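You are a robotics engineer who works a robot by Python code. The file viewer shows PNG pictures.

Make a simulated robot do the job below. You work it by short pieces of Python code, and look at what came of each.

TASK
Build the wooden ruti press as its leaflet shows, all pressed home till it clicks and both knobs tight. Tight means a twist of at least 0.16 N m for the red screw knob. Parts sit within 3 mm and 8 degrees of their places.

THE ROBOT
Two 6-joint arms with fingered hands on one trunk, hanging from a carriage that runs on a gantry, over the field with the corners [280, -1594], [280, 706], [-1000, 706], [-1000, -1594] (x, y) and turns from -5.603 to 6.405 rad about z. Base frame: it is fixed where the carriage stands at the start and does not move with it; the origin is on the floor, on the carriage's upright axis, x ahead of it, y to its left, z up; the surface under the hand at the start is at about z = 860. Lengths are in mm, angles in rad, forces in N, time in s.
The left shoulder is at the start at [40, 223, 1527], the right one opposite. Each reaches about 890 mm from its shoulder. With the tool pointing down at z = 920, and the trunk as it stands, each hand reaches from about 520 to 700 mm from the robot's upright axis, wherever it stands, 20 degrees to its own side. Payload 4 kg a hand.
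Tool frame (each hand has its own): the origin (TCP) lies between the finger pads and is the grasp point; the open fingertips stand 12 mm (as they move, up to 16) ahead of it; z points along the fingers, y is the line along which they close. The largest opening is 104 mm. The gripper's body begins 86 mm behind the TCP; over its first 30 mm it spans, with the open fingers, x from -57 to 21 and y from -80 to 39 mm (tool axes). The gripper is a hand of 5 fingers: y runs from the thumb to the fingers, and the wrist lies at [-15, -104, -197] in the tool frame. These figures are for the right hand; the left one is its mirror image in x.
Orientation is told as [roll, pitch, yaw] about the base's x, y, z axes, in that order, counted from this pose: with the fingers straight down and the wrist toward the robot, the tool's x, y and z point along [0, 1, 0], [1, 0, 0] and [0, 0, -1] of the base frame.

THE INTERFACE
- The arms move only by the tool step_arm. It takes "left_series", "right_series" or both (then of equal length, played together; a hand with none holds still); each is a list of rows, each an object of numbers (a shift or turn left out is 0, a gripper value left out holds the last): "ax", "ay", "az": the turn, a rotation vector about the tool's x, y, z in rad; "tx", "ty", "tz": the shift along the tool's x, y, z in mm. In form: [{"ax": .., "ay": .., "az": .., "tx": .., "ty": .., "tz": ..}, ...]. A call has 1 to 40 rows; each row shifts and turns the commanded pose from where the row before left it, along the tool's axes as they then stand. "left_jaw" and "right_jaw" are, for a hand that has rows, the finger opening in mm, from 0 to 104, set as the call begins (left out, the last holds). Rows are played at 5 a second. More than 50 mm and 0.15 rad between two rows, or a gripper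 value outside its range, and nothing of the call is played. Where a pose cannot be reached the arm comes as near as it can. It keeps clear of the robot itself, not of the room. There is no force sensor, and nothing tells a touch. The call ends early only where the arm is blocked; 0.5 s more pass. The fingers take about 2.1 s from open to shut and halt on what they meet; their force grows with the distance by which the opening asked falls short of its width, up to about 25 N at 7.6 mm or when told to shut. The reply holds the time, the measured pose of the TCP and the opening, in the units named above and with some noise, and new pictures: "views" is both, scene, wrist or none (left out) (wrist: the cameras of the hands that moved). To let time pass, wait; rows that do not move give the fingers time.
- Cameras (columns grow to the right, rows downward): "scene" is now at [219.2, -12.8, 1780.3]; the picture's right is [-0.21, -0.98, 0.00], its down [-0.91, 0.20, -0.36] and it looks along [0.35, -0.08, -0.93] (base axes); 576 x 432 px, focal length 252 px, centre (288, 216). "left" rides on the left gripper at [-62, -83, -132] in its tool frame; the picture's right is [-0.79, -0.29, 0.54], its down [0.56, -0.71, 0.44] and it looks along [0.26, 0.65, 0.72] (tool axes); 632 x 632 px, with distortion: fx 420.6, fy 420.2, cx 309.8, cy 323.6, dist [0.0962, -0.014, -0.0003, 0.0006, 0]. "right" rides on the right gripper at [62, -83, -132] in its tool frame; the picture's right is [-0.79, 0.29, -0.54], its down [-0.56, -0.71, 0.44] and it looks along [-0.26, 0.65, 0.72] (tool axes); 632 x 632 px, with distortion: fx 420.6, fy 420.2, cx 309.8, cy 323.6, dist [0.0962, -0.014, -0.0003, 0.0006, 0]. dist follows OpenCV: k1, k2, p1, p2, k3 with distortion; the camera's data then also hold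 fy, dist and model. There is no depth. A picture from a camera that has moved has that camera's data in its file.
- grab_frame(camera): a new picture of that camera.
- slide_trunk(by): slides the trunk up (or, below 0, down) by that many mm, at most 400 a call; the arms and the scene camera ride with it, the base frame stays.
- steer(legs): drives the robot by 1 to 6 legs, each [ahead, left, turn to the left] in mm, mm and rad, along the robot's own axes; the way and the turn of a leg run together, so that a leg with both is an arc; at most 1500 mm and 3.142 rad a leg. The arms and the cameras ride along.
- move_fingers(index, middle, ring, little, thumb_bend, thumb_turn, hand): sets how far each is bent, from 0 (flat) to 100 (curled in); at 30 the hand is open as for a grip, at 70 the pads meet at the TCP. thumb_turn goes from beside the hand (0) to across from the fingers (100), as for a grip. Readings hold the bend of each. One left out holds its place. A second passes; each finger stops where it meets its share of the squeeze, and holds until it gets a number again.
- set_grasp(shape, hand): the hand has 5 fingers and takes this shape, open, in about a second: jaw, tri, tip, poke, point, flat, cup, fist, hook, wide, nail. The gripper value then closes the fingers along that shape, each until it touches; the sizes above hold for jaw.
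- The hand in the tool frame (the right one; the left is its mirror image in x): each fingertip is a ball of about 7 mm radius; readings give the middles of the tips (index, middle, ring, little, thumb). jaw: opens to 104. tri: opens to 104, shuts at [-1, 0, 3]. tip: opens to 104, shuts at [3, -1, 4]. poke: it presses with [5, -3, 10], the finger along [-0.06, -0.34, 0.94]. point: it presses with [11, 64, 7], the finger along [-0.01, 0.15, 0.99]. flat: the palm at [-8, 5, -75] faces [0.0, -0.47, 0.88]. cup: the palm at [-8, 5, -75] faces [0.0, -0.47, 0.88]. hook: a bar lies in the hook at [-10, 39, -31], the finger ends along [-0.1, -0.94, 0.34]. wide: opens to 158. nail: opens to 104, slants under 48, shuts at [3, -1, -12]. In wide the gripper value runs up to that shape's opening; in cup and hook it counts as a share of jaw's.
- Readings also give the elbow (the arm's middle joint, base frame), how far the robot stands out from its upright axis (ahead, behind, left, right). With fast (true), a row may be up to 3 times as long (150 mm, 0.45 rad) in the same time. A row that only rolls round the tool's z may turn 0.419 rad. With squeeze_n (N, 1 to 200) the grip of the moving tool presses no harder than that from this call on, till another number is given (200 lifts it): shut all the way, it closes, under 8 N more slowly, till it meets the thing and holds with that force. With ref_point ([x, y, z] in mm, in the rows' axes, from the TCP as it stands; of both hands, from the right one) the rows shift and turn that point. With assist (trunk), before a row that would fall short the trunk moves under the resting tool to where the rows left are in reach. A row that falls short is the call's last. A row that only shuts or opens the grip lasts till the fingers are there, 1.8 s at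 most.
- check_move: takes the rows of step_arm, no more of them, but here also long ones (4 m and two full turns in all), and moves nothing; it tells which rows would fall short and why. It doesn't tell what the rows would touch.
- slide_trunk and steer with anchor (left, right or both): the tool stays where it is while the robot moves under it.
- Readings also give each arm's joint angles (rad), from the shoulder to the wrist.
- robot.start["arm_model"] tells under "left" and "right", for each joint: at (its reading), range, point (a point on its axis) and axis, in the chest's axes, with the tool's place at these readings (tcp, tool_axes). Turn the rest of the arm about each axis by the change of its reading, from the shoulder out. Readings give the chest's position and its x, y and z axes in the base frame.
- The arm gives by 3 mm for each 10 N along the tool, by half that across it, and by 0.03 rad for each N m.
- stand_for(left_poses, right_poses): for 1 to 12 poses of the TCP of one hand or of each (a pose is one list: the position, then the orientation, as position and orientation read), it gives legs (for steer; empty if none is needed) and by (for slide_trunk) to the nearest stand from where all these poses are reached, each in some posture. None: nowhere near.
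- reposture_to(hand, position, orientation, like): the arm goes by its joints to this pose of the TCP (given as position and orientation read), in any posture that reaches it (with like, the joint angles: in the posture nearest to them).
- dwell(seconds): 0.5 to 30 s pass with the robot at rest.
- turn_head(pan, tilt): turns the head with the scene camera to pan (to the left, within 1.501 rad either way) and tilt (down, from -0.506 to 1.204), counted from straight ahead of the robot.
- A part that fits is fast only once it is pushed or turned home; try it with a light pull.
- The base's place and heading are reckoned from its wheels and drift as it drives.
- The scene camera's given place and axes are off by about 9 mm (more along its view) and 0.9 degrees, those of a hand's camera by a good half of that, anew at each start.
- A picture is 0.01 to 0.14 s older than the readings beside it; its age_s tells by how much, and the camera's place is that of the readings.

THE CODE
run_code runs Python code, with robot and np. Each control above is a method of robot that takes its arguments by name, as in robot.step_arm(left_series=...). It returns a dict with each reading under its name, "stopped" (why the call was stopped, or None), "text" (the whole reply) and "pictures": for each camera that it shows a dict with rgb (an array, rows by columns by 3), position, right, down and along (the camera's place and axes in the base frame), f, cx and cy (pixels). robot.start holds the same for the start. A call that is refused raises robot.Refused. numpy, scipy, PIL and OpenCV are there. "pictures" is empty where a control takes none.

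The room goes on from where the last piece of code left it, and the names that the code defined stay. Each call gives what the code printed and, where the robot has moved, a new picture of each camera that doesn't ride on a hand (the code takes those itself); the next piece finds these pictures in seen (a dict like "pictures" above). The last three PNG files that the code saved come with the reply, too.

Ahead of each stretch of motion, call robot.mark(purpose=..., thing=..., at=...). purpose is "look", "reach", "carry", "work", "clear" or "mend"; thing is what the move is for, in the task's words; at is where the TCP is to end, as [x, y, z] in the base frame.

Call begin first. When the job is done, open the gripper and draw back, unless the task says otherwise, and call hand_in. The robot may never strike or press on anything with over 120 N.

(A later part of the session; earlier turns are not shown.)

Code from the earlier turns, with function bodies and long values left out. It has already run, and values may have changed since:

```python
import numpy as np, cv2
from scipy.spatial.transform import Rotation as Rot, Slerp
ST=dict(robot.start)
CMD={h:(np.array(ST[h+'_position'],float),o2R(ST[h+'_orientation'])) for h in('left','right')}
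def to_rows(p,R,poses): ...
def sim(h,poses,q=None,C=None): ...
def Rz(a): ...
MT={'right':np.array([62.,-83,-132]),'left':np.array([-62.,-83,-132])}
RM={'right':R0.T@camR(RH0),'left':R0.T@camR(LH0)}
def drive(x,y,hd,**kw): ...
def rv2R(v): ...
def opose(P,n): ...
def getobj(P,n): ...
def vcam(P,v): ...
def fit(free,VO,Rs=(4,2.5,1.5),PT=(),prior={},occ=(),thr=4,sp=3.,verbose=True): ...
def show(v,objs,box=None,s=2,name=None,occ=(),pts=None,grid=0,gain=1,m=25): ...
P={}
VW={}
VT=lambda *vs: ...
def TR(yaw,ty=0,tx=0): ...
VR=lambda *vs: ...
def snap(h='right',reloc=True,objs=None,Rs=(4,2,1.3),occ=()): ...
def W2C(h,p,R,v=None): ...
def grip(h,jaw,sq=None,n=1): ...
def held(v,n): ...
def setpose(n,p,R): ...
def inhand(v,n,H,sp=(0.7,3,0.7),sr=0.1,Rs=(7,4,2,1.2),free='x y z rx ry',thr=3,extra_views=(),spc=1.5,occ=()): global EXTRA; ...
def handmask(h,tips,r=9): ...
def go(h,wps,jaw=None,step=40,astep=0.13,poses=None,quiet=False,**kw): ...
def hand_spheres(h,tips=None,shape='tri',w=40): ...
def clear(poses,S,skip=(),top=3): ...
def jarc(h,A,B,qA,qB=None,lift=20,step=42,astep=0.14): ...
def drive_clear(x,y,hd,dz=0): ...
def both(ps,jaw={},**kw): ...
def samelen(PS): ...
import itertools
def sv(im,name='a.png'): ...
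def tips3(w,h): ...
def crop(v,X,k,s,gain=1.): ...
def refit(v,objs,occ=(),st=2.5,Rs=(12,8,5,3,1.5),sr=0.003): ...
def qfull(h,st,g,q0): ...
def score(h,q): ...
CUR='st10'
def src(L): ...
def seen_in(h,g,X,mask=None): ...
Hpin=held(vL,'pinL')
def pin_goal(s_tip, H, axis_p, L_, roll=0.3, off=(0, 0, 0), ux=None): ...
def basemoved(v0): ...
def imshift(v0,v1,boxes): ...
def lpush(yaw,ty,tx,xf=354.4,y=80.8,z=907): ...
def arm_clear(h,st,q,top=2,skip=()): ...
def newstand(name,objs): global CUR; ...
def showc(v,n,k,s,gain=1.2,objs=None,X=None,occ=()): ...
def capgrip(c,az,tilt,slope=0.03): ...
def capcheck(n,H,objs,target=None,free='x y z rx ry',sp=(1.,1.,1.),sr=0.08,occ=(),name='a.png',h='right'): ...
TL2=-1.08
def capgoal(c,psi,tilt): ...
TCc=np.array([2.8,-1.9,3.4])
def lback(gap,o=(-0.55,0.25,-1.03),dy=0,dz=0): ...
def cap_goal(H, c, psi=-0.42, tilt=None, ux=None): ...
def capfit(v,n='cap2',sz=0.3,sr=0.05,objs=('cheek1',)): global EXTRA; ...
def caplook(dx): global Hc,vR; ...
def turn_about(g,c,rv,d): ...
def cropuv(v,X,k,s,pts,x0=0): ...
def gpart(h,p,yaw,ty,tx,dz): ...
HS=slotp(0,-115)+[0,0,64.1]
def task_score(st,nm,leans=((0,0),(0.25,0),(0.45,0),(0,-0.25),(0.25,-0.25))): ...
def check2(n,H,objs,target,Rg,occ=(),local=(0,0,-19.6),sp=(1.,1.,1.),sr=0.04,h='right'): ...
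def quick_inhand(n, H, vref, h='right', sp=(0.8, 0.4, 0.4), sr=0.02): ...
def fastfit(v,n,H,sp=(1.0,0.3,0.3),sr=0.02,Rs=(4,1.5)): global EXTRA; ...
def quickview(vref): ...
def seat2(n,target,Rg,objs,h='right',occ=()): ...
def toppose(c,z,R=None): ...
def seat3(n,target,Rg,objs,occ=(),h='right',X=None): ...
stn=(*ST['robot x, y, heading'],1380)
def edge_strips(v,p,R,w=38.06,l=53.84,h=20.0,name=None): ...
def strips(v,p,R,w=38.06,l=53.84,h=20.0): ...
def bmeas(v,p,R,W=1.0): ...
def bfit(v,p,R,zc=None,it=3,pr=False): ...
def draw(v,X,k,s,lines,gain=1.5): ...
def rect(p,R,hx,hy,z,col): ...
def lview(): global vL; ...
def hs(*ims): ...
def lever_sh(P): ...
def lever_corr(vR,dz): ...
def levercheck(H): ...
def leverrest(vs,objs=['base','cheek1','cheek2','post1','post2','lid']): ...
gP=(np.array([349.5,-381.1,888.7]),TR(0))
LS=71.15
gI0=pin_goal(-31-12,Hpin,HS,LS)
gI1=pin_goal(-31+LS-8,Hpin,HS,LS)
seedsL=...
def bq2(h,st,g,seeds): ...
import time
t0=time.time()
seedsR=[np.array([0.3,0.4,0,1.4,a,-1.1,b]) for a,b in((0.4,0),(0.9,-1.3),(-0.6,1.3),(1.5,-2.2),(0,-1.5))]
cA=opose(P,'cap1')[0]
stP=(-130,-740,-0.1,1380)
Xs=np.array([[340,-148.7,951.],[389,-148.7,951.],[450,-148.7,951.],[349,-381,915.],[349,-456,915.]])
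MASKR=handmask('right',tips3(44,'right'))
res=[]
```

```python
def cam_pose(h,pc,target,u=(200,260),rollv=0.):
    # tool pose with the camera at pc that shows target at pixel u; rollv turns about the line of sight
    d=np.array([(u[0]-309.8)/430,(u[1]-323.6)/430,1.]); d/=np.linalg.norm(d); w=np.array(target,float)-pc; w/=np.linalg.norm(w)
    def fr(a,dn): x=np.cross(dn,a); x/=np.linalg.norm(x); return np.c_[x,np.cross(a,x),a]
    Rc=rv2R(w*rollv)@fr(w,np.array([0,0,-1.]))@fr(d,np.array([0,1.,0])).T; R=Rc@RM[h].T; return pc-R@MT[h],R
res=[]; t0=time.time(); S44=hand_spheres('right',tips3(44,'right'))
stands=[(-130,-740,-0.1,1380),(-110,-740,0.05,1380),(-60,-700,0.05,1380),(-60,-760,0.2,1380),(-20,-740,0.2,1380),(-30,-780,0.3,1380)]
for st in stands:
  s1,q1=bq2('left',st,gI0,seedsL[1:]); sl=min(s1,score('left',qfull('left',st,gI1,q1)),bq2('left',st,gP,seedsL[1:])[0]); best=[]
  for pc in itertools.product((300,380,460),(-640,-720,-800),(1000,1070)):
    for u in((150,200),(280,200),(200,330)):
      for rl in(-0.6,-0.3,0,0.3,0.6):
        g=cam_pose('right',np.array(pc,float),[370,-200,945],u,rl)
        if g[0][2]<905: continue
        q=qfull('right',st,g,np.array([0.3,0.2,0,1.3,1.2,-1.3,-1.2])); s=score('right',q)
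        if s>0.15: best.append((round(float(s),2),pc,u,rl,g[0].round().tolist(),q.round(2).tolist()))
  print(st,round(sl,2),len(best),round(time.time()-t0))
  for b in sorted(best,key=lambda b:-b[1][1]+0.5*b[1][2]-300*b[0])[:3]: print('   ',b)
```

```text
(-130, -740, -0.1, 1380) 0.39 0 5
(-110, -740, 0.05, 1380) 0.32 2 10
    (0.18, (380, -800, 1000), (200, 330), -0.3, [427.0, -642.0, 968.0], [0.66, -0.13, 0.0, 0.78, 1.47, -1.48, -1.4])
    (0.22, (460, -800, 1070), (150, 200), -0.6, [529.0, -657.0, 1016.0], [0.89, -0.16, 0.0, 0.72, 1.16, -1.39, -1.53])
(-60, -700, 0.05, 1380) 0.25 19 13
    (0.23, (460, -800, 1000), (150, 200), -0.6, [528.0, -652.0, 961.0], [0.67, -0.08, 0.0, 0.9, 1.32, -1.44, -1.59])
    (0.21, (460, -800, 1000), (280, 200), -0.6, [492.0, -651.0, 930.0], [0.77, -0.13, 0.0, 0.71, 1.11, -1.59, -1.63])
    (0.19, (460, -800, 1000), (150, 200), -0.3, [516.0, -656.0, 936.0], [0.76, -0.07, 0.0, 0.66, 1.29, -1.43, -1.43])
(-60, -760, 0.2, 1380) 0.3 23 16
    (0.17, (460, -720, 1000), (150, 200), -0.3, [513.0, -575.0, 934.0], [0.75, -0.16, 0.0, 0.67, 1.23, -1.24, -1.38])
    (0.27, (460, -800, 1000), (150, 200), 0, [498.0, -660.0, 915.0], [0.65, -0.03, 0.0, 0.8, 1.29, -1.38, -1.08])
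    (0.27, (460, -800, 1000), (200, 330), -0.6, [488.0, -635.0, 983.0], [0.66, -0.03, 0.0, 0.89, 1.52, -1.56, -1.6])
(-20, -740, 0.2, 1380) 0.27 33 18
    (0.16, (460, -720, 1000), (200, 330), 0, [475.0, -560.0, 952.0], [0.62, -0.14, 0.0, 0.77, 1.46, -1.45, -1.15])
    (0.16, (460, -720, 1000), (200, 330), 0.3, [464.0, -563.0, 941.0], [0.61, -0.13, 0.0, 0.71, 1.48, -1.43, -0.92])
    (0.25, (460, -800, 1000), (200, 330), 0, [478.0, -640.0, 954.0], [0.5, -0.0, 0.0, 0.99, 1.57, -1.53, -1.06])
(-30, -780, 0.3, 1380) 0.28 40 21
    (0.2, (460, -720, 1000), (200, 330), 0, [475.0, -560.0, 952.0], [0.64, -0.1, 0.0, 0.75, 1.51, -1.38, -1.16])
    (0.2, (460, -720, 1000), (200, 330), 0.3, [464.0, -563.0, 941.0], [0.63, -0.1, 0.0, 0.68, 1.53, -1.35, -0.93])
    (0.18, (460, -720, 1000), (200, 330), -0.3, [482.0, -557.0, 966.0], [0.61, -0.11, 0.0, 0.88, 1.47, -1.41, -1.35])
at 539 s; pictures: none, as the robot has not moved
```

```python
t0=time.time(); allb={}
for st in [(-110,-740,0.05,1380),(-60,-720,0.05,1380),(-60,-760,0.2,1380),(-20,-740,0.2,1380)]:
  s1,q1=bq2('left',st,gI0,seedsL[1:]); sl=min(s1,score('left',qfull('left',st,gI1,q1)),bq2('left',st,gP,seedsL[1:])[0]); best=[]
  for pc in itertools.product((220,300,380),(-680,-760,-840),(1060,1130,1200)):
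    for u in((120,150),(250,120),(150,280)):
      for rl in(-0.6,-0.3,0,0.3):
        g=cam_pose('right',np.array(pc,float),[370,-150,950],u,rl)
        if g[0][2]<915: continue
        q=qfull('right',st,g,np.array([0.3,0.2,0,1.3,1.2,-1.3,-1.2])); s=score('right',q)
        if s>0.15: best.append((round(float(s),2),pc,u,rl,g[0].round().tolist(),q.round(2).tolist()))
  print(st,round(sl,2),len(best),round(time.time()-t0)); allb[st]=best
  for b in sorted(best,key=lambda b:-b[1][1]+0.5*b[1][2]-300*b[0])[:4]: print('   ',b)
```

```text
(-110, -740, 0.05, 1380) 0.32 10 5
    (0.19, (380, -840, 1060), (150, 280), 0, [436.0, -699.0, 989.0], [0.51, -0.07, 0.0, 1.21, 1.31, -1.45, -0.83])
    (0.18, (380, -840, 1060), (150, 280), -0.3, [448.0, -696.0, 1008.0], [0.51, -0.08, 0.0, 1.27, 1.33, -1.45, -1.07])
    (0.18, (380, -840, 1060), (150, 280), 0.3, [420.0, -701.0, 974.0], [0.48, -0.07, 0.0, 1.19, 1.3, -1.45, -0.57])
    (0.17, (380, -840, 1060), (150, 280), -0.6, [453.0, -692.0, 1030.0], [0.5, -0.09, 0.0, 1.36, 1.34, -1.47, -1.29])
(-60, -720, 0.05, 1380) 0.28 1 10
    (0.15, (380, -840, 1060), (150, 280), 0, [436.0, -699.0, 989.0], [0.33, -0.04, 0.0, 1.48, 1.33, -1.48, -0.74])
(-60, -760, 0.2, 1380) 0.3 26 15
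    (0.22, (380, -840, 1060), (150, 280), -0.3, [448.0, -696.0, 1008.0], [0.25, 0.04, 0.0, 1.66, 1.37, -1.36, -0.91])
    (0.22, (380, -840, 1060), (150, 280), 0, [436.0, -699.0, 989.0], [0.23, 0.04, 0.0, 1.61, 1.36, -1.35, -0.67])
    (0.22, (380, -840, 1060), (150, 280), 0.3, [420.0, -701.0, 974.0], [0.2, 0.04, 0.0, 1.59, 1.35, -1.36, -0.42])
    (0.21, (380, -840, 1060), (150, 280), -0.6, [453.0, -692.0, 1030.0], [0.24, 0.03, 0.0, 1.73, 1.38, -1.37, -1.15])
(-20, -740, 0.2, 1380) 0.27 43 21
    (0.26, (380, -840, 1060), (150, 280), -0.3, [448.0, -696.0, 1008.0], [0.12, 0.08, 0.0, 1.82, 1.4, -1.35, -0.88])
    (0.26, (380, -840, 1060), (150, 280), 0, [436.0, -699.0, 989.0], [0.1, 0.08, 0.0, 1.78, 1.39, -1.35, -0.64])
    (0.26, (380, -840, 1060), (150, 280), 0.3, [420.0, -701.0, 974.0], [0.07, 0.08, 0.0, 1.75, 1.38, -1.35, -0.39])
    (0.25, (380, -840, 1060), (150, 280), -0.6, [453.0, -692.0, 1030.0], [0.12, 0.07, 0.0, 1.89, 1.41, -1.36, -1.11])
at 539 s; pictures: none, as the robot has not moved
```

```python
stP=(-25,-770,0.27,1380); best=[]
for g in(gP,gI0,gI1): s,q=bq2('left',stP,g,seedsL[1:]); print(round(s,2),q.round(2),arm_clear('left',stP,q))
print(MASKR[450,600],MASKR[50,50],MASKR.dtype)
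for pc in itertools.product((380,420,460),(-720,-760,-800),(1000,1030,1060)):
    for u in((150,200),(220,200),(150,280),(220,280),(150,350)):
      for rl in(-0.6,-0.3,0,0.3):
        g=cam_pose('right',np.array(pc,float),[370,-150,950],u,rl)
        if g[0][2]<925: continue
        uu=seen_in('right',g,Xs)[0].astype(int)
        if uu.min()<30 or uu.max()>600 or (MASKR[uu[:,1],uu[:,0]]==MASKR[450,600]).any(): continue
        q=qfull('right',stP,g,np.array([0.3,0.2,0,1.3,1.2,-1.3,-1.2])); s=score('right',q)
        if s>0.17: best.append((round(float(s),2),pc,u,rl,g[0].round().tolist(),q.round(2).tolist(),uu[[1,4]].tolist()))
for b in sorted(best,key=lambda b:-b[1][1]+0.8*b[1][0]-400*b[0])[:10]: print('   ',b)
```

```text
0.3 [-0.04  0.12  0.    1.89  0.27 -1.22 -0.24] ([(165.6, 'env7', 31, 0), (176.1, 'pinS', 31, 0)], array([ -39., -500., 1037.]))
0.3 [ 0.28  0.53  0.    1.54  0.2  -1.71  1.24] ([(195.2, 'post2', 31, 0), (209.0, 'lever', 31, 0)], array([  15., -347., 1103.]))
0.38 [ 0.54  0.37  0.    1.22  0.01 -1.63  1.15] ([(171.9, 'post2', 31, 0), (180.5, 'lever', 31, 0)], array([ 104., -372., 1120.]))
1 0 uint8
    (0.17, (460, -720, 1000), (220, 280), 0.3, [455.0, -568.0, 929.0], [0.63, -0.12, 0.0, 0.71, 1.41, -1.4, -0.89], [[235, 276], [145, 400]])
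    (0.19, (380, -800, 1000), (150, 350), -0.3, [441.0, -645.0, 982.0], [0.15, 0.01, 0.0, 1.56, 1.62, -1.26, -1.16], [[165, 352], [87, 418]])
    (0.18, (380, -800, 1000), (150, 350), -0.6, [440.0, -643.0, 1001.0], [0.14, 0.0, 0.0, 1.64, 1.6, -1.3, -1.38], [[163, 356], [67, 399]])
    (0.18, (380, -800, 1000), (150, 350), 0, [436.0, -646.0, 963.0], [0.14, 0.0, 0.0, 1.5, 1.61, -1.22, -0.93], [[165, 348], [112, 430]])
    (0.18, (380, -800, 1000), (150, 350), 0.3, [426.0, -648.0, 947.0], [0.11, -0.0, 0.0, 1.47, 1.59, -1.19, -0.68], [[165, 344], [140, 434]])
    (0.17, (380, -800, 1030), (150, 350), -0.3, [441.0, -646.0, 1005.0], [0.14, -0.01, 0.0, 1.67, 1.52, -1.27, -1.04], [[165, 352], [81, 436]])
    (0.17, (380, -800, 1030), (150, 350), 0, [436.0, -648.0, 986.0], [0.12, -0.01, 0.0, 1.63, 1.51, -1.23, -0.8], [[165, 348], [112, 447]])
    (0.22, (460, -760, 1000), (150, 350), 0, [496.0, -600.0, 963.0], [0.5, -0.04, 0.0, 0.97, 1.62, -1.34, -1.09], [[166, 348], [36, 446]])
    (0.21, (460, -760, 1000), (150, 350), 0.3, [486.0, -603.0, 947.0], [0.48, -0.04, 0.0, 0.95, 1.6, -1.3, -0.84], [[165, 344], [73, 468]])
    (0.2, (460, -760, 1000), (150, 280), 0, [497.0, -608.0, 940.0], [0.48, -0.05, 0.0, 1.04, 1.44, -1.32, -1.01], [[166, 280], [41, 366]])
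at 539 s; pictures: none, as the robot has not moved
```

```python
gV=cam_pose('right',np.array([410,-790,1010.]),[370,-150,950],(165,330),0); print(gV[0],Rot.from_matrix(gV[1]@TR(0).T).as_euler('xyz'))
qV=qfull('right',stP,gV,np.array([0.3,0.2,0,1.3,1.2,-1.3,-1.2])); print(score('right',qV),qV.round(2))
x0,y0,h0=ST['robot x, y, heading']
def back(g,st): M=Rz(h0-st[2]); return M@(g[0]-[st[0],st[1],0])+[x0,y0,0],M@g[1]
hR=back((gV[0]+[0,0,70],gV[1]),stP); hLf=back((gP[0]+[0,0,125],gP[1]),stP); print(hR[0],hLf[0])
p,R=CMD['right']; up=[(p+[0,0,12],R),(p+[0,0,40],R),(p+[-3,8,70],R)]
qA=sim('right',up)['q']; qB=qfull('right',stP,(gV[0]+[0,0,70],gV[1]),qV); print(qA,qB.round(2))
midR,_=jarc('right',up[-1],hR,qA,qB,lift=25); psR=up+midR
p,R=CMD['left']; qB=qfull('left',stP,(gP[0]+[0,0,125],gP[1]),np.array([-0.04,0.12,0,1.89,0.27,-1.22,-0.24])); print(qB.round(2))
psL,_=jarc('left',CMD['left'],hLf,np.array(ST['left_joint angles']),qB,lift=30)
print(len(psR),len(psL),sim('right',psR),sim('left',psL))
PS=samelen({'right':psR,'left':psL})
print(robot.check_move(right_series=to_rows(*CMD['right'],PS['right']),left_series=to_rows(*CMD['left'],PS['left']))['text'][:500])
print(clear(PS['right'],S44),clear(PS['left'],hand_spheres('left',tips3(30,'left'))))
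SLf=hand_spheres('left',tips3(30,'left'))
print([round(float((np.linalg.norm((a[0]+S44[:,:3]@a[1].T)[:,None]-(b[0]+SLf[:,:3]@b[1].T)[None],axis=2)-S44[:,3,None]-SLf[None,:,3]).min())) for a,b in zip(PS['right'],PS['left'])])
```

```text
[ 454.08966658 -634.71079282  964.19210293] [ 0.83745749 -0.72343333  0.93612772]
0.16575516417505753 [ 0.25 -0.01  0.    1.4   1.53 -1.3  -0.9 ]
[ 308.12237649  239.1057686  1034.19210293] [ 181.8919643   482.66955004 1013.7       ]
[ 0.18  0.1   0.    2.06  0.08 -1.56  0.47] [ 0.23 -0.03  0.    1.64  1.46 -1.32 -0.67]
[ 0.08  0.17  0.    2.17  0.31 -1.61 -0.11]
15 11 {'margin': np.float64(0.15), 'err': np.float64(0.1), 'jump': np.float64(0.13), 'q': array([ 0.24, -0.03,  0.  ,  1.64,  1.45, -1.31, -0.67])} {'margin': np.float64(0.05), 'err': np.float64(0.0), 'jump': np.float64(0.29), 'q': array([ 0.09,  0.18,  0.  ,  2.16,  0.32, -1.6 , -0.11])}
every row is in reach
left fingertips at the last pose, as now bent (base frame): [[187.0, 477.0, 1009.0], [180.0, 493.0, 1011.0], [175.0, 509.0, 1079.0], [171.0, 525.0, 1083.0], [180.0, 482.0, 1011.0]]
right fingertips at the last pose, as now bent (base frame): [[311.0, 262.0, 1055.0], [326.0, 263.0, 1045.0], [350.0, 195.0, 1042.0], [364.0, 190.0, 1035.0], [295.0, 224.0, 1012.0]]
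[(9.1, 'lever', 14, 0), (19.7, 'block', 11, 0), (37.1, 'lid', 11, 0)] [(67.9, 'knob2', 14, 0), (70.1, 'env10', 10, 14), (71.8, 'lever', 10, 0)]
[182, 196, 209, 215, 216, 217, 218, 219, 221, 221, 220, 218, 216, 216, 216]
at 541 s; pictures: scene
```

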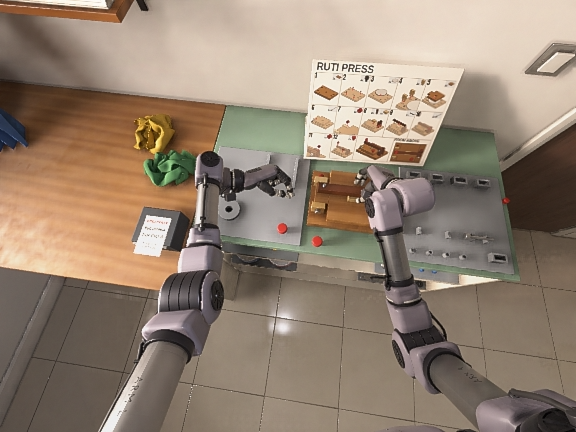

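```python
p,R=CMD['right']; upR=[(p+[0,0,12],R),(p+[0,0,40],R),(p+[0,0,72],R)]
p,R=CMD['left']; upL=[(p+[-3,3,15],R),(p+[-8,10,38],R),(p+[-12,18,58],R)]
print(sim('left',upL),sim('right',upR))
both({'right':upR,'left':upL})
print(drive_clear(*stP[:3]))
```

```text
{'margin': np.float64(0.11), 'err': np.float64(0.1), 'jump': np.float64(0.15), 'q': array([ 0.65, -0.19,  0.  ,  1.12,  1.12, -1.62, -0.58])} {'margin': np.float64(0.3), 'err': np.float64(0.0), 'jump': np.float64(0.1), 'q': array([ 0.17,  0.14,  0.  ,  2.06,  0.12, -1.55,  0.49])}
right pos [ 421.4  -32.6 1029. ] ori [0.255 0.007 0.021] d [-0.8  1.9 -1. ] da [ 0.002 -0.001  0.   ] w 44.5 t 544.3 chest [-159.0, 58.5, 1379.4]
left pos [ 364.7  189.4 1023.2] ori [-0.819 -0.373 -0.628] d [-1.3 -0.6 -2.8] da [ 0.001 -0.002  0.001] w 0.0 t 544.3 chest [-159.0, 58.5, 1379.4]
{'left': ([(41.1, 'post1', 11, 10), (42.9, 'lever', 11, 3)], array([ 506., -689., 1023.])), 'right': ([(49.9, 'post1', 11, 3), (50.3, 'post2', 14, 3)], array([ 543., -915., 1029.]))}
at 545 s; pictures: scene
```

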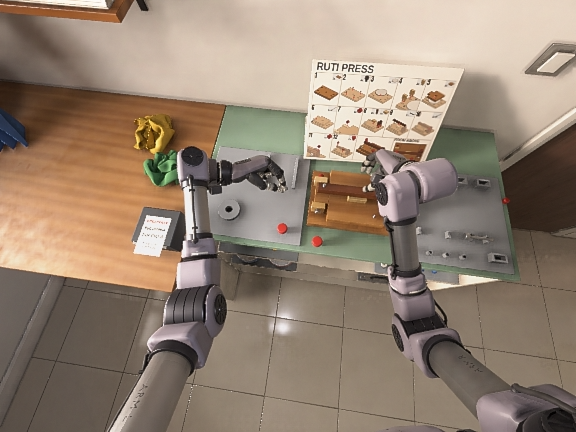

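```python
robot.mark(purpose='reach',thing='short pin',at=[349,-381,889])
drive(*stP[:3])
SO=['base','lid','cheek1','cheek2','knob1','knob2','sock1','sock2','sock3','sock4','post1','post2','lever']
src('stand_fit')
print(newstand('st14',SO))
```

```text
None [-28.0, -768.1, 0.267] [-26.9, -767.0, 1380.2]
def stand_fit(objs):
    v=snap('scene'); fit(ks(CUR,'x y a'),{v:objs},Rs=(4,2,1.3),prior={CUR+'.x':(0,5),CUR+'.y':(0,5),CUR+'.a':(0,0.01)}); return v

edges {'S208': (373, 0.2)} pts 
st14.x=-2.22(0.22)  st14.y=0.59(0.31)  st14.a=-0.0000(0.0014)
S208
at 550 s; pictures: scene
```

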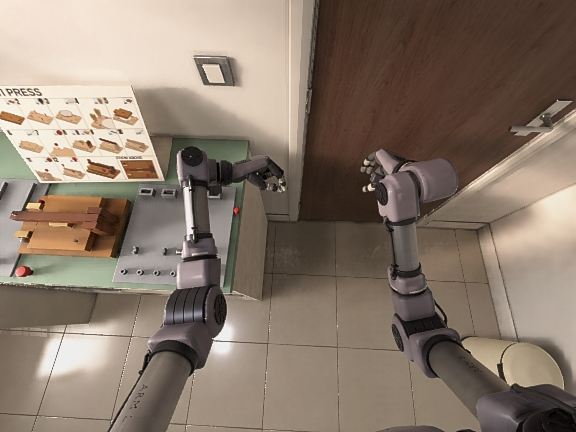

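```python
stn=(*ST['robot x, y, heading'],1380); offs=np.array([P[CUR+'.x'],P[CUR+'.y'],0])
hov=(gP[0]-offs+[0,0,70],gP[1]); qB=qfull('left',stn,hov,np.array([-0.04,0.12,0,1.89,0.27,-1.22,-0.24]))
psL,_=jarc('left',CMD['left'],hov,np.array(ST['left_joint angles']),qB,lift=15); psL+=[(hov[0]+[0,0,-25],hov[1]),(hov[0]+[0,0,-42],hov[1])]
qB=qfull('right',stn,gV,qV); psR,_=jarc('right',CMD['right'],gV,np.array(ST['right_joint angles']),qB,lift=15)
PS=samelen({'right':psR,'left':psL}); print(len(psL),len(psR),sim('right',PS['right']),sim('left',PS['left']))
t=robot.check_move(right_series=to_rows(*CMD['right'],PS['right']),left_series=to_rows(*CMD['left'],PS['left']))['text']; print(t[:100])
cR,cL=clear(PS['right'],S44),clear(PS['left'],hand_spheres('left',tips3(34,'left'))); print(cR,cL)
def hh(PS,SR=None,SL_=None):
    SR=hand_spheres('right',ST['right_fingertips']) if SR is None else SR; SL_=hand_spheres('left',ST['left_fingertips']) if SL_ is None else SL_
    return [round(float((np.linalg.norm((a[0]+SR[:,:3]@a[1].T)[:,None]-(b[0]+SL_[:,:3]@b[1].T)[None],axis=2)-SR[:,3,None]-SL_[None,:,3]).min())) for a,b in zip(PS['right'],PS['left'])]
d_=hh(PS); print(d_)
assert t.startswith('every row') and min(d_)>60 and cR[0][0]>20 and cL[0][0]>10
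both(PS,jaw={'left':32})
vL=snap('left',reloc=False); vR=snap('right',reloc=False)
OB5=['base','lid','post1','post2','lever','sock1','sock2','sock3','sock4']
sv(hs(show(vL,OB5+['pinS','cap1'],s=1.3,gain=1.2),show(vR,OB5+['pinS','cap1'],s=1.3,gain=1.2)))
```

```text
12 12 {'margin': np.float64(0.17), 'err': np.float64(0.1), 'jump': np.float64(0.16), 'q': array([ 0.26, -0.01,  0.  ,  1.39,  1.54, -1.3 , -0.9 ])} {'margin': np.float64(0.07), 'err': np.float64(0.0), 'jump': np.float64(0.24), 'q': array([-0.01,  0.11,  0.  ,  1.96,  0.26, -1.31, -0.21])}
every row is in reach
left fingertips at the last pose, as now bent (base frame): [[357.0, -386.0, 9
[(122.0, 'cap1', 11, 11), (130.3, 'env0', 11, 11), (166.2, 'sock4', 11, 11)] [(18.3, 'pinS', 14, 11), (23.9, 'env15', 10, 11), (136.4, 'cap1', 10, 5)]
[206, 210, 216, 224, 233, 242, 250, 258, 265, 271, 242, 216]
right pos [ 454.8 -635.   964.2] ori [ 0.835 -0.726  0.937] d [ 0.7 -0.3  0. ] da [ 0.001 -0.003 -0.001] w 44.5 t 555.9 chest [-27.0, -767.2, 1380.3]
left pos [ 350.5 -380.5  917.4] ori [-0.002  0.     0.001] d [-1.2  1.2  0.7] da [-0.002 -0.     0.001] w 30.2 t 555.9 chest [-27.0, -767.2, 1380.3]
L209 tool [ 350.91 -379.03  916.52] true-cmd [-0.8   2.66 -0.18] [-0.0045 -0.0011 -0.0016] tips [[-8.3, 22.2, 4.2], [10.2, 23.5, 4.0], [0.3, -24.6, 3.3]]
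R210 tool [ 453.95 -634.51  963.83] true-cmd [-0.14  0.2  -0.37] [ 0.0023 -0.0039 -0.0066] tips [[7.9, 28.8, 3.7], [-9.6, 29.1, 4.3], [-0.6, -29.6, 3.7]]
at 556 s; pictures: scene, a.png
```

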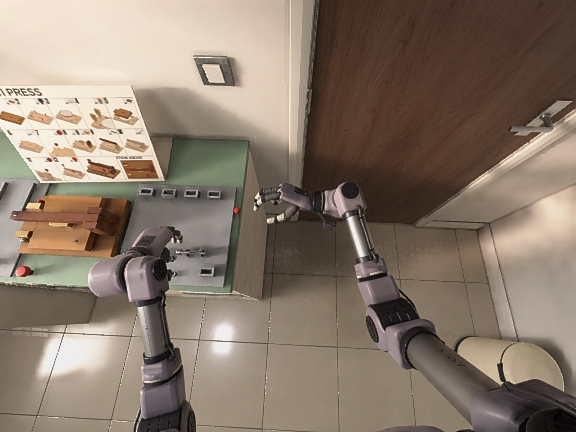

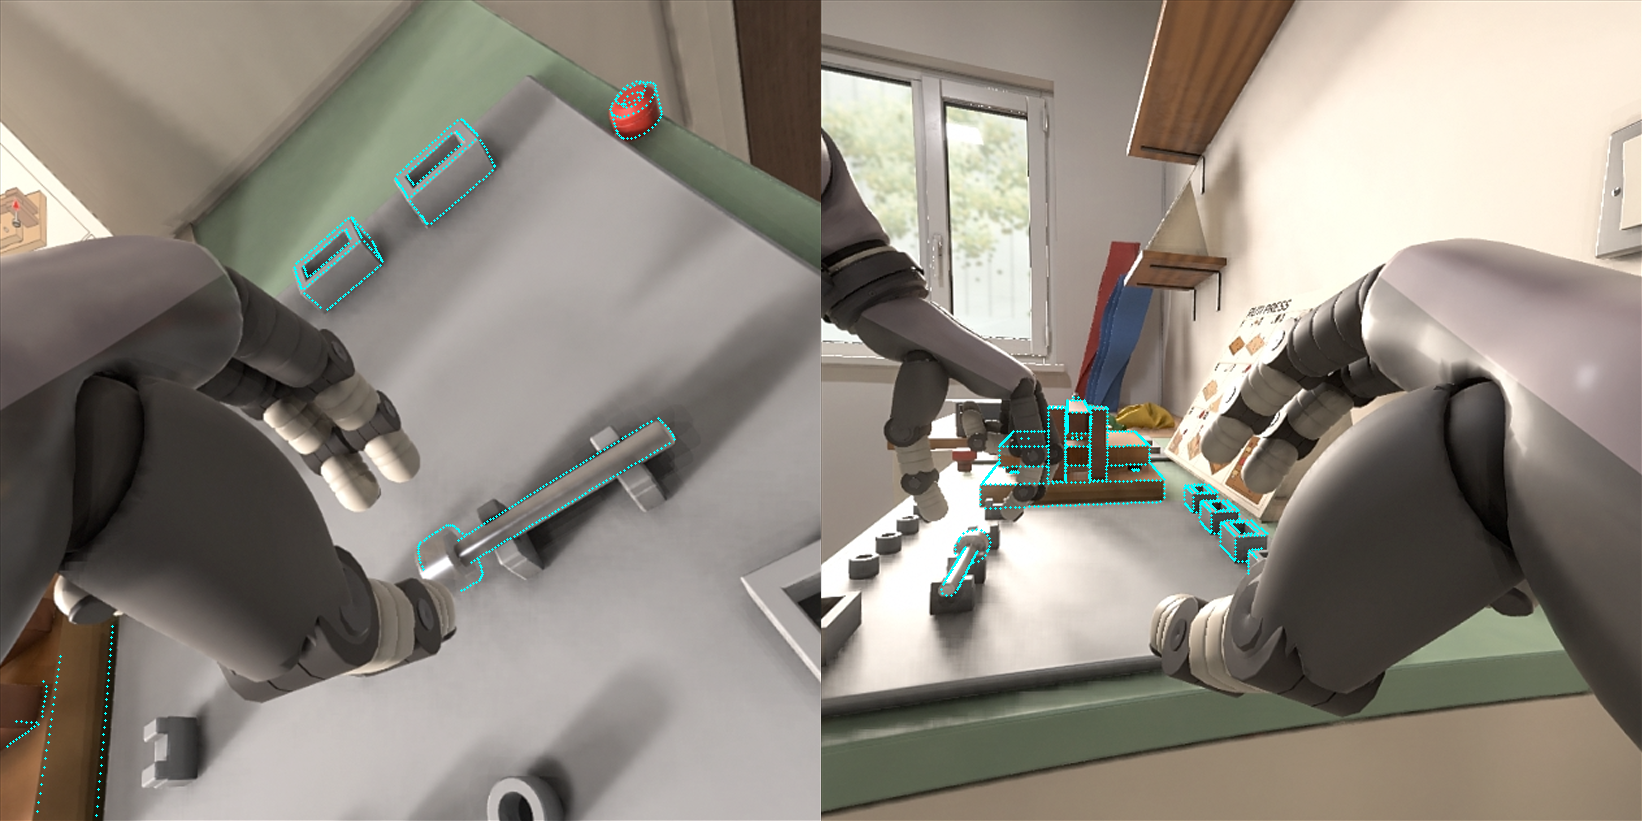

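```python
refit(vL,['sock3','sock4','base','pinS'],st=2,Rs=(7,4,2.5,1.3)); refit(vR,['base','post1','sock1','sock2','sock3','pinS','lid'],occ=['post2','lever'],st=2,Rs=(5,2.5,1.3))
fit(['pinS.x','pinS.y','iS'],{vL:['pinS']},Rs=(3,2,1.3),sp=1.5)
pp,Rp=opose(P,'pinS'); hc=pp+Rp[:,2]*6
gP=(hc+[0.9,-1.2,3.5],TR(0)); C=W2C('left',*gP); print(C[0])
sv(hs(showc(vL,'pinS',130,3.2,1.3,X=pp+[0,-30,0]),showc(vR,'pinS',60,7,1.2,X=pp+[0,-30,0])))
```

```text
edges {'L209': (629, 0.26)} pts 
L209.t0=0.41(0.07)  L209.t1=-1.08(0.16)  L209.t2=-1.53(0.26)  L209.r0=0.0002(0.0007)  L209.r1=-0.0058(0.0008)  L209.r2=-0.0012(0.0004)
L209 tool [ 352.13 -380.19  915.49] true-cmd [ 0.42  1.5  -1.21] [-0.0044 -0.007  -0.0028] tips [[-8.3, 22.2, 4.2], [10.2, 23.5, 4.0], [0.3, -24.6, 3.3]]
edges {'R210': (908, 0.26)} pts 
R210.t0=0.28(0.34)  R210.t1=0.27(0.40)  R210.t2=0.89(0.29)  R210.r0=-0.0011(0.0005)  R210.r1=-0.0017(0.0009)  R210.r2=-0.0012(0.0005)
R210 tool [ 454.48 -634.34  964.61] true-cmd [0.39 0.37 0.42] [ 0.0012 -0.0056 -0.0078] tips [[7.9, 28.8, 3.7], [-9.6, 29.1, 4.3], [-0.6, -29.6, 3.7]]
edges {'L209': (190, 0.26)} pts 
pinS.x=348.61(0.04)  pinS.y=-385.17(0.09)  iS=71.32(0.12)
[ 349.09559311 -381.86980518  889.84236536]
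at 556 s; pictures: a.png
```

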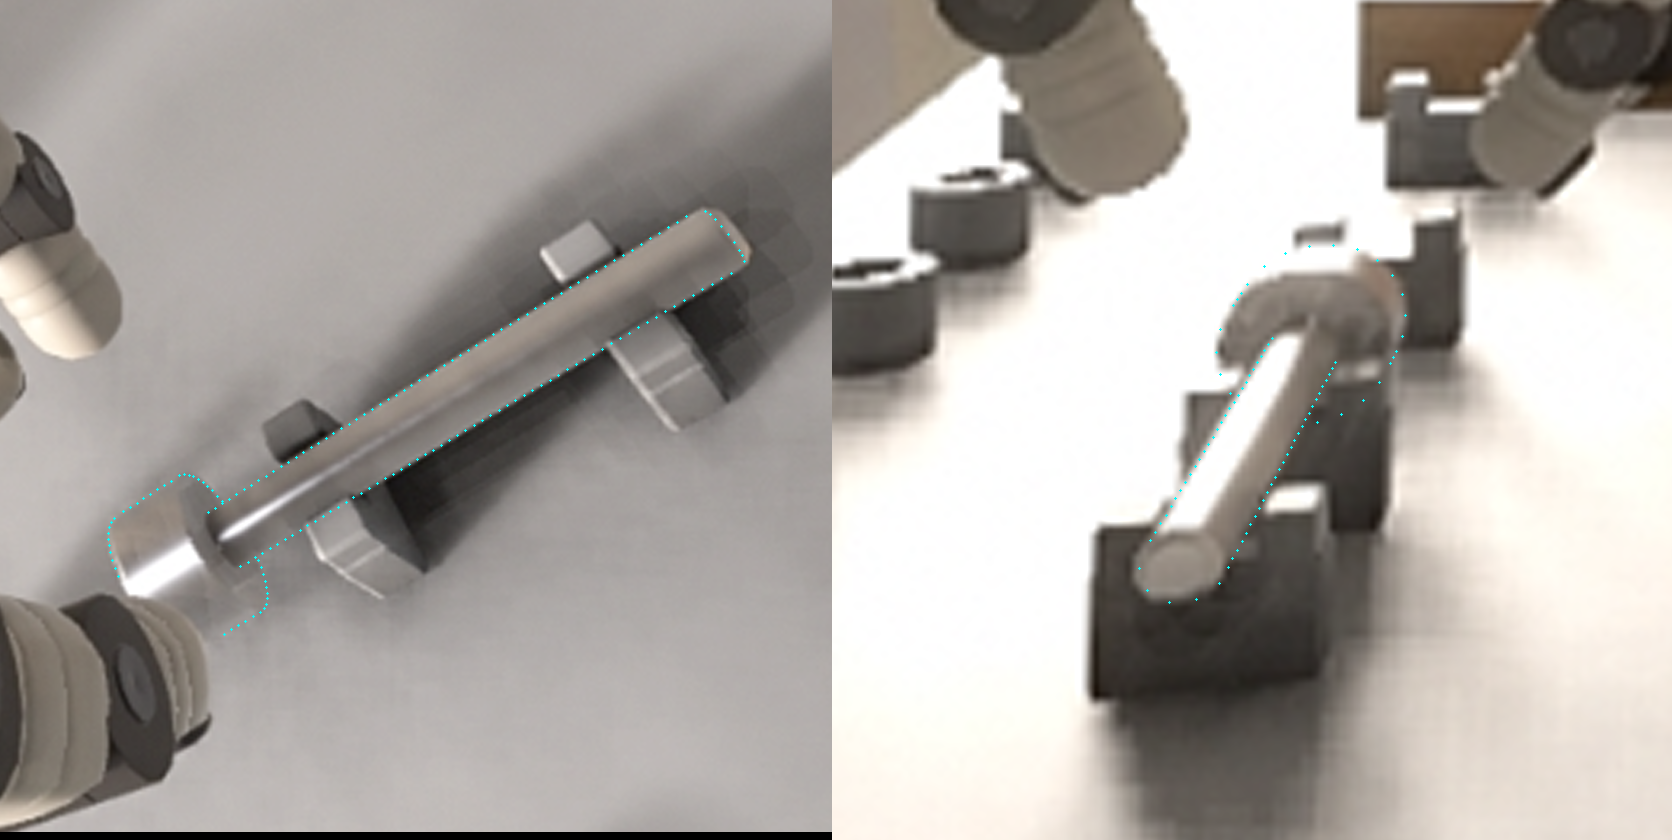

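```python
go('left',None,poses=[(C[0]+[0,0,12],C[1]),(C[0]+[0,0,3],C[1]),C],jaw=32)
grip('left',0,25)
vL=snap('left',reloc=False); refit(vL,['sock3','sock4','base'],st=2,Rs=(7,4,2.5,1.3)); vR=snap('right',reloc=False); refit(vR,['base','post1','sock1','sock2','sock3','lid'],occ=['post2','lever'],st=2,Rs=(5,2.5,1.3))
HS0=held(vL,'pinS'); HS1,im=inhand(vL,'pinS',HS0,sp=(1,1,0.5),sr=0.03)
sv(hs(im,showc(vR,'pinS',60,6.6,1.0,X=pp+[0,-30,0])))
```

```text
left pos [ 348.9 -380.8  889.7] ori [0.006 0.007 0.004] d [-0.2  1.1 -0.1] da [0.002 0.    0.001] w 30.2 t 556.8 chest [-26.9, -767.2, 1380.2]
grip None 10.7 [[-6.2, 13.8, 4.2], [9.8, 4.8, 0.1], [-0.2, -11.4, 2.1]] t 558.3
L211 tool [ 348.26 -378.49  888.79] true-cmd [-0.83  3.38 -1.05] [-0.0003  0.0011  0.0041] tips [[-6.2, 13.8, 4.2], [9.8, 4.8, 0.1], [-0.2, -11.4, 2.1]]
edges {'L211': (435, 0.31)} pts 
L211.t0=0.35(0.43)  L211.t1=-1.78(0.75)  L211.t2=2.74(0.39)  L211.r0=0.0038(0.0013)  L211.r1=0.0074(0.0014)  L211.r2=-0.0020(0.0023)
L211 tool [ 347.79 -379.96  891.16] true-cmd [-1.3   1.91  1.32] [0.0036 0.0085 0.0021] tips [[-6.2, 13.8, 4.2], [9.8, 4.8, 0.1], [-0.2, -11.4, 2.1]]
R212 tool [ 454.08 -635.33  965.74] true-cmd [-0.01 -0.62  1.55] [-0.0013 -0.0033 -0.0058] tips [[7.9, 28.8, 3.7], [-9.6, 29.1, 4.3], [-0.6, -29.6, 3.7]]
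edges {'R212': (817, 0.27)} pts 
R212.t0=-2.41(0.72)  R212.t1=2.96(0.74)  R212.t2=-1.47(0.67)  R212.r0=-0.0017(0.0009)  R212.r1=-0.0008(0.0012)  R212.r2=-0.0068(0.0011)
R212 tool [ 452.75 -632.76  964.04] true-cmd [-1.34  1.95 -0.15] [-0.003  -0.0041 -0.0126] tips [[7.9, 28.8, 3.7], [-9.6, 29.1, 4.3], [-0.6, -29.6, 3.7]]
edges {'L211': (166, 0.5)} pts 
pinS.x=350.61(0.23)  pinS.y=-384.65(0.18)  pinS.z=885.49(0.32)  pinS.rx=-1.5526(0.0141)  pinS.ry=-0.0211(0.0138)
in hand [-4.76  2.88  5.59] axis [ 1.    -0.009 -0.01 ] change [ 0.51  2.   -0.39] [-0.8  1.  -0.8]
at 558 s; pictures: scene, a.png
```

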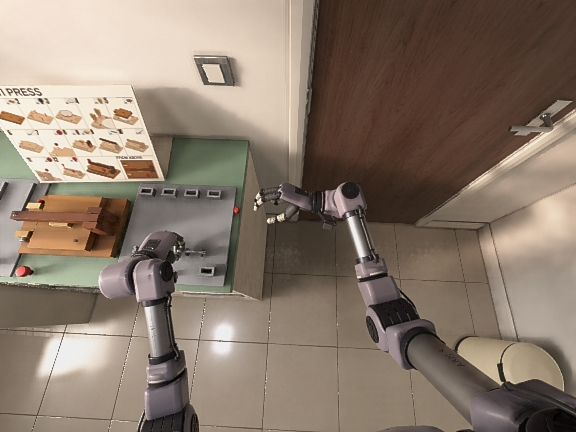

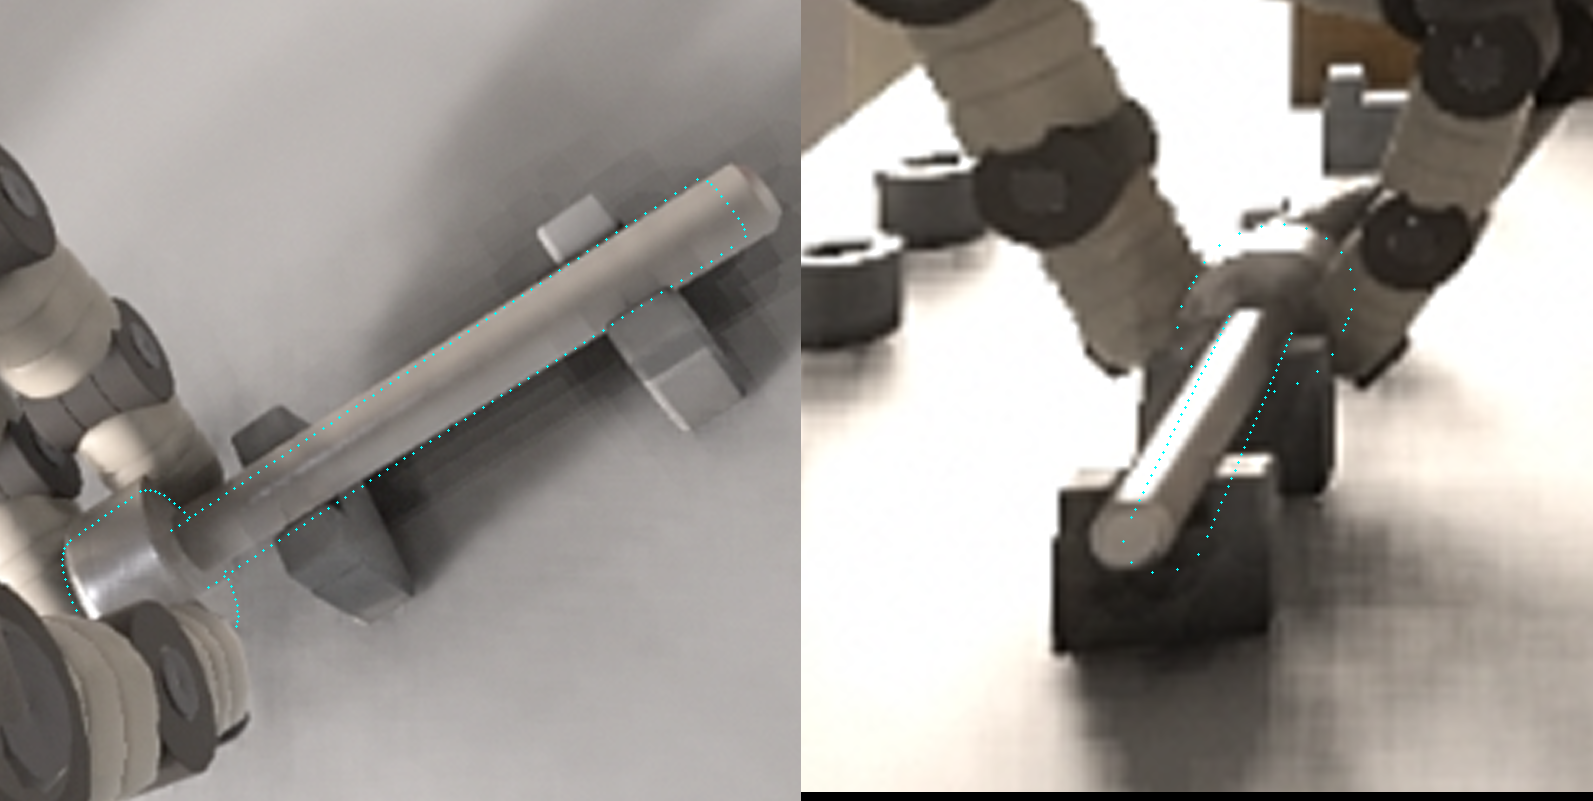

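```python
for k in VT(vL)+VR(vL): P[k]=P['L209'+k[len(vL):]]
for k in VT(vR)+VR(vR): P[k]=P['R210'+k[len(vR):]]
refit(vL,['sock3','sock4'],st=1,Rs=(5,2.5,1.3),sr=0.002); refit(vR,['base','post1','sock1','sock2','sock3'],occ=['post2','lever'],st=0.7,Rs=(4,2.5,1.3))
setpose('pinS',pp,Rp); P['iS']=71.3
sv(hs(show(vL,['sock3','sock4','pinS','base'],s=1.3,gain=1.2),showc(vR,'pinS',100,4,1.0,objs=['pinS','base','post1','sock1','sock2','sock3'],X=pp+[60,0,0])),'a.png')
sv(hs(crop('L209',pp+[0,-30,0],130,3.1,1.3),crop(vL,pp+[0,-30,0],155,2.6,1.3)),'b.png')
sv(hs(crop('R210',pp+[0,-30,0],50,8,0.9),crop(vR,pp+[0,-30,0],50,8,0.9)),'c.png')
```

```text
edges {'L211': (411, 0.18)} pts 
L211.t0=0.30(0.36)  L211.t1=-1.29(0.50)  L211.t2=0.35(0.46)  L211.r0=-0.0002(0.0010)  L211.r1=-0.0001(0.0016)  L211.r2=-0.0018(0.0015)
L211 tool [ 348.67 -379.95  889.13] true-cmd [-0.42  1.92 -0.71] [-0.0005  0.0011  0.0024] tips [[-6.2, 13.8, 4.2], [9.8, 4.8, 0.1], [-0.2, -11.4, 2.1]]
edges {'R212': (713, 0.31)} pts 
R212.t0=-1.17(0.49)  R212.t1=1.31(0.49)  R212.t2=-0.13(0.44)  R212.r0=-0.0036(0.0006)  R212.r1=0.0014(0.0011)  R212.r2=-0.0045(0.0008)
R212 tool [ 453.53 -634.39  965.  ] true-cmd [-0.56  0.32  0.8 ] [-0.0049 -0.002  -0.0102] tips [[7.9, 28.8, 3.7], [-9.6, 29.1, 4.3], [-0.6, -29.6, 3.7]]
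at 558 s; pictures: a.png, b.png, c.png
```

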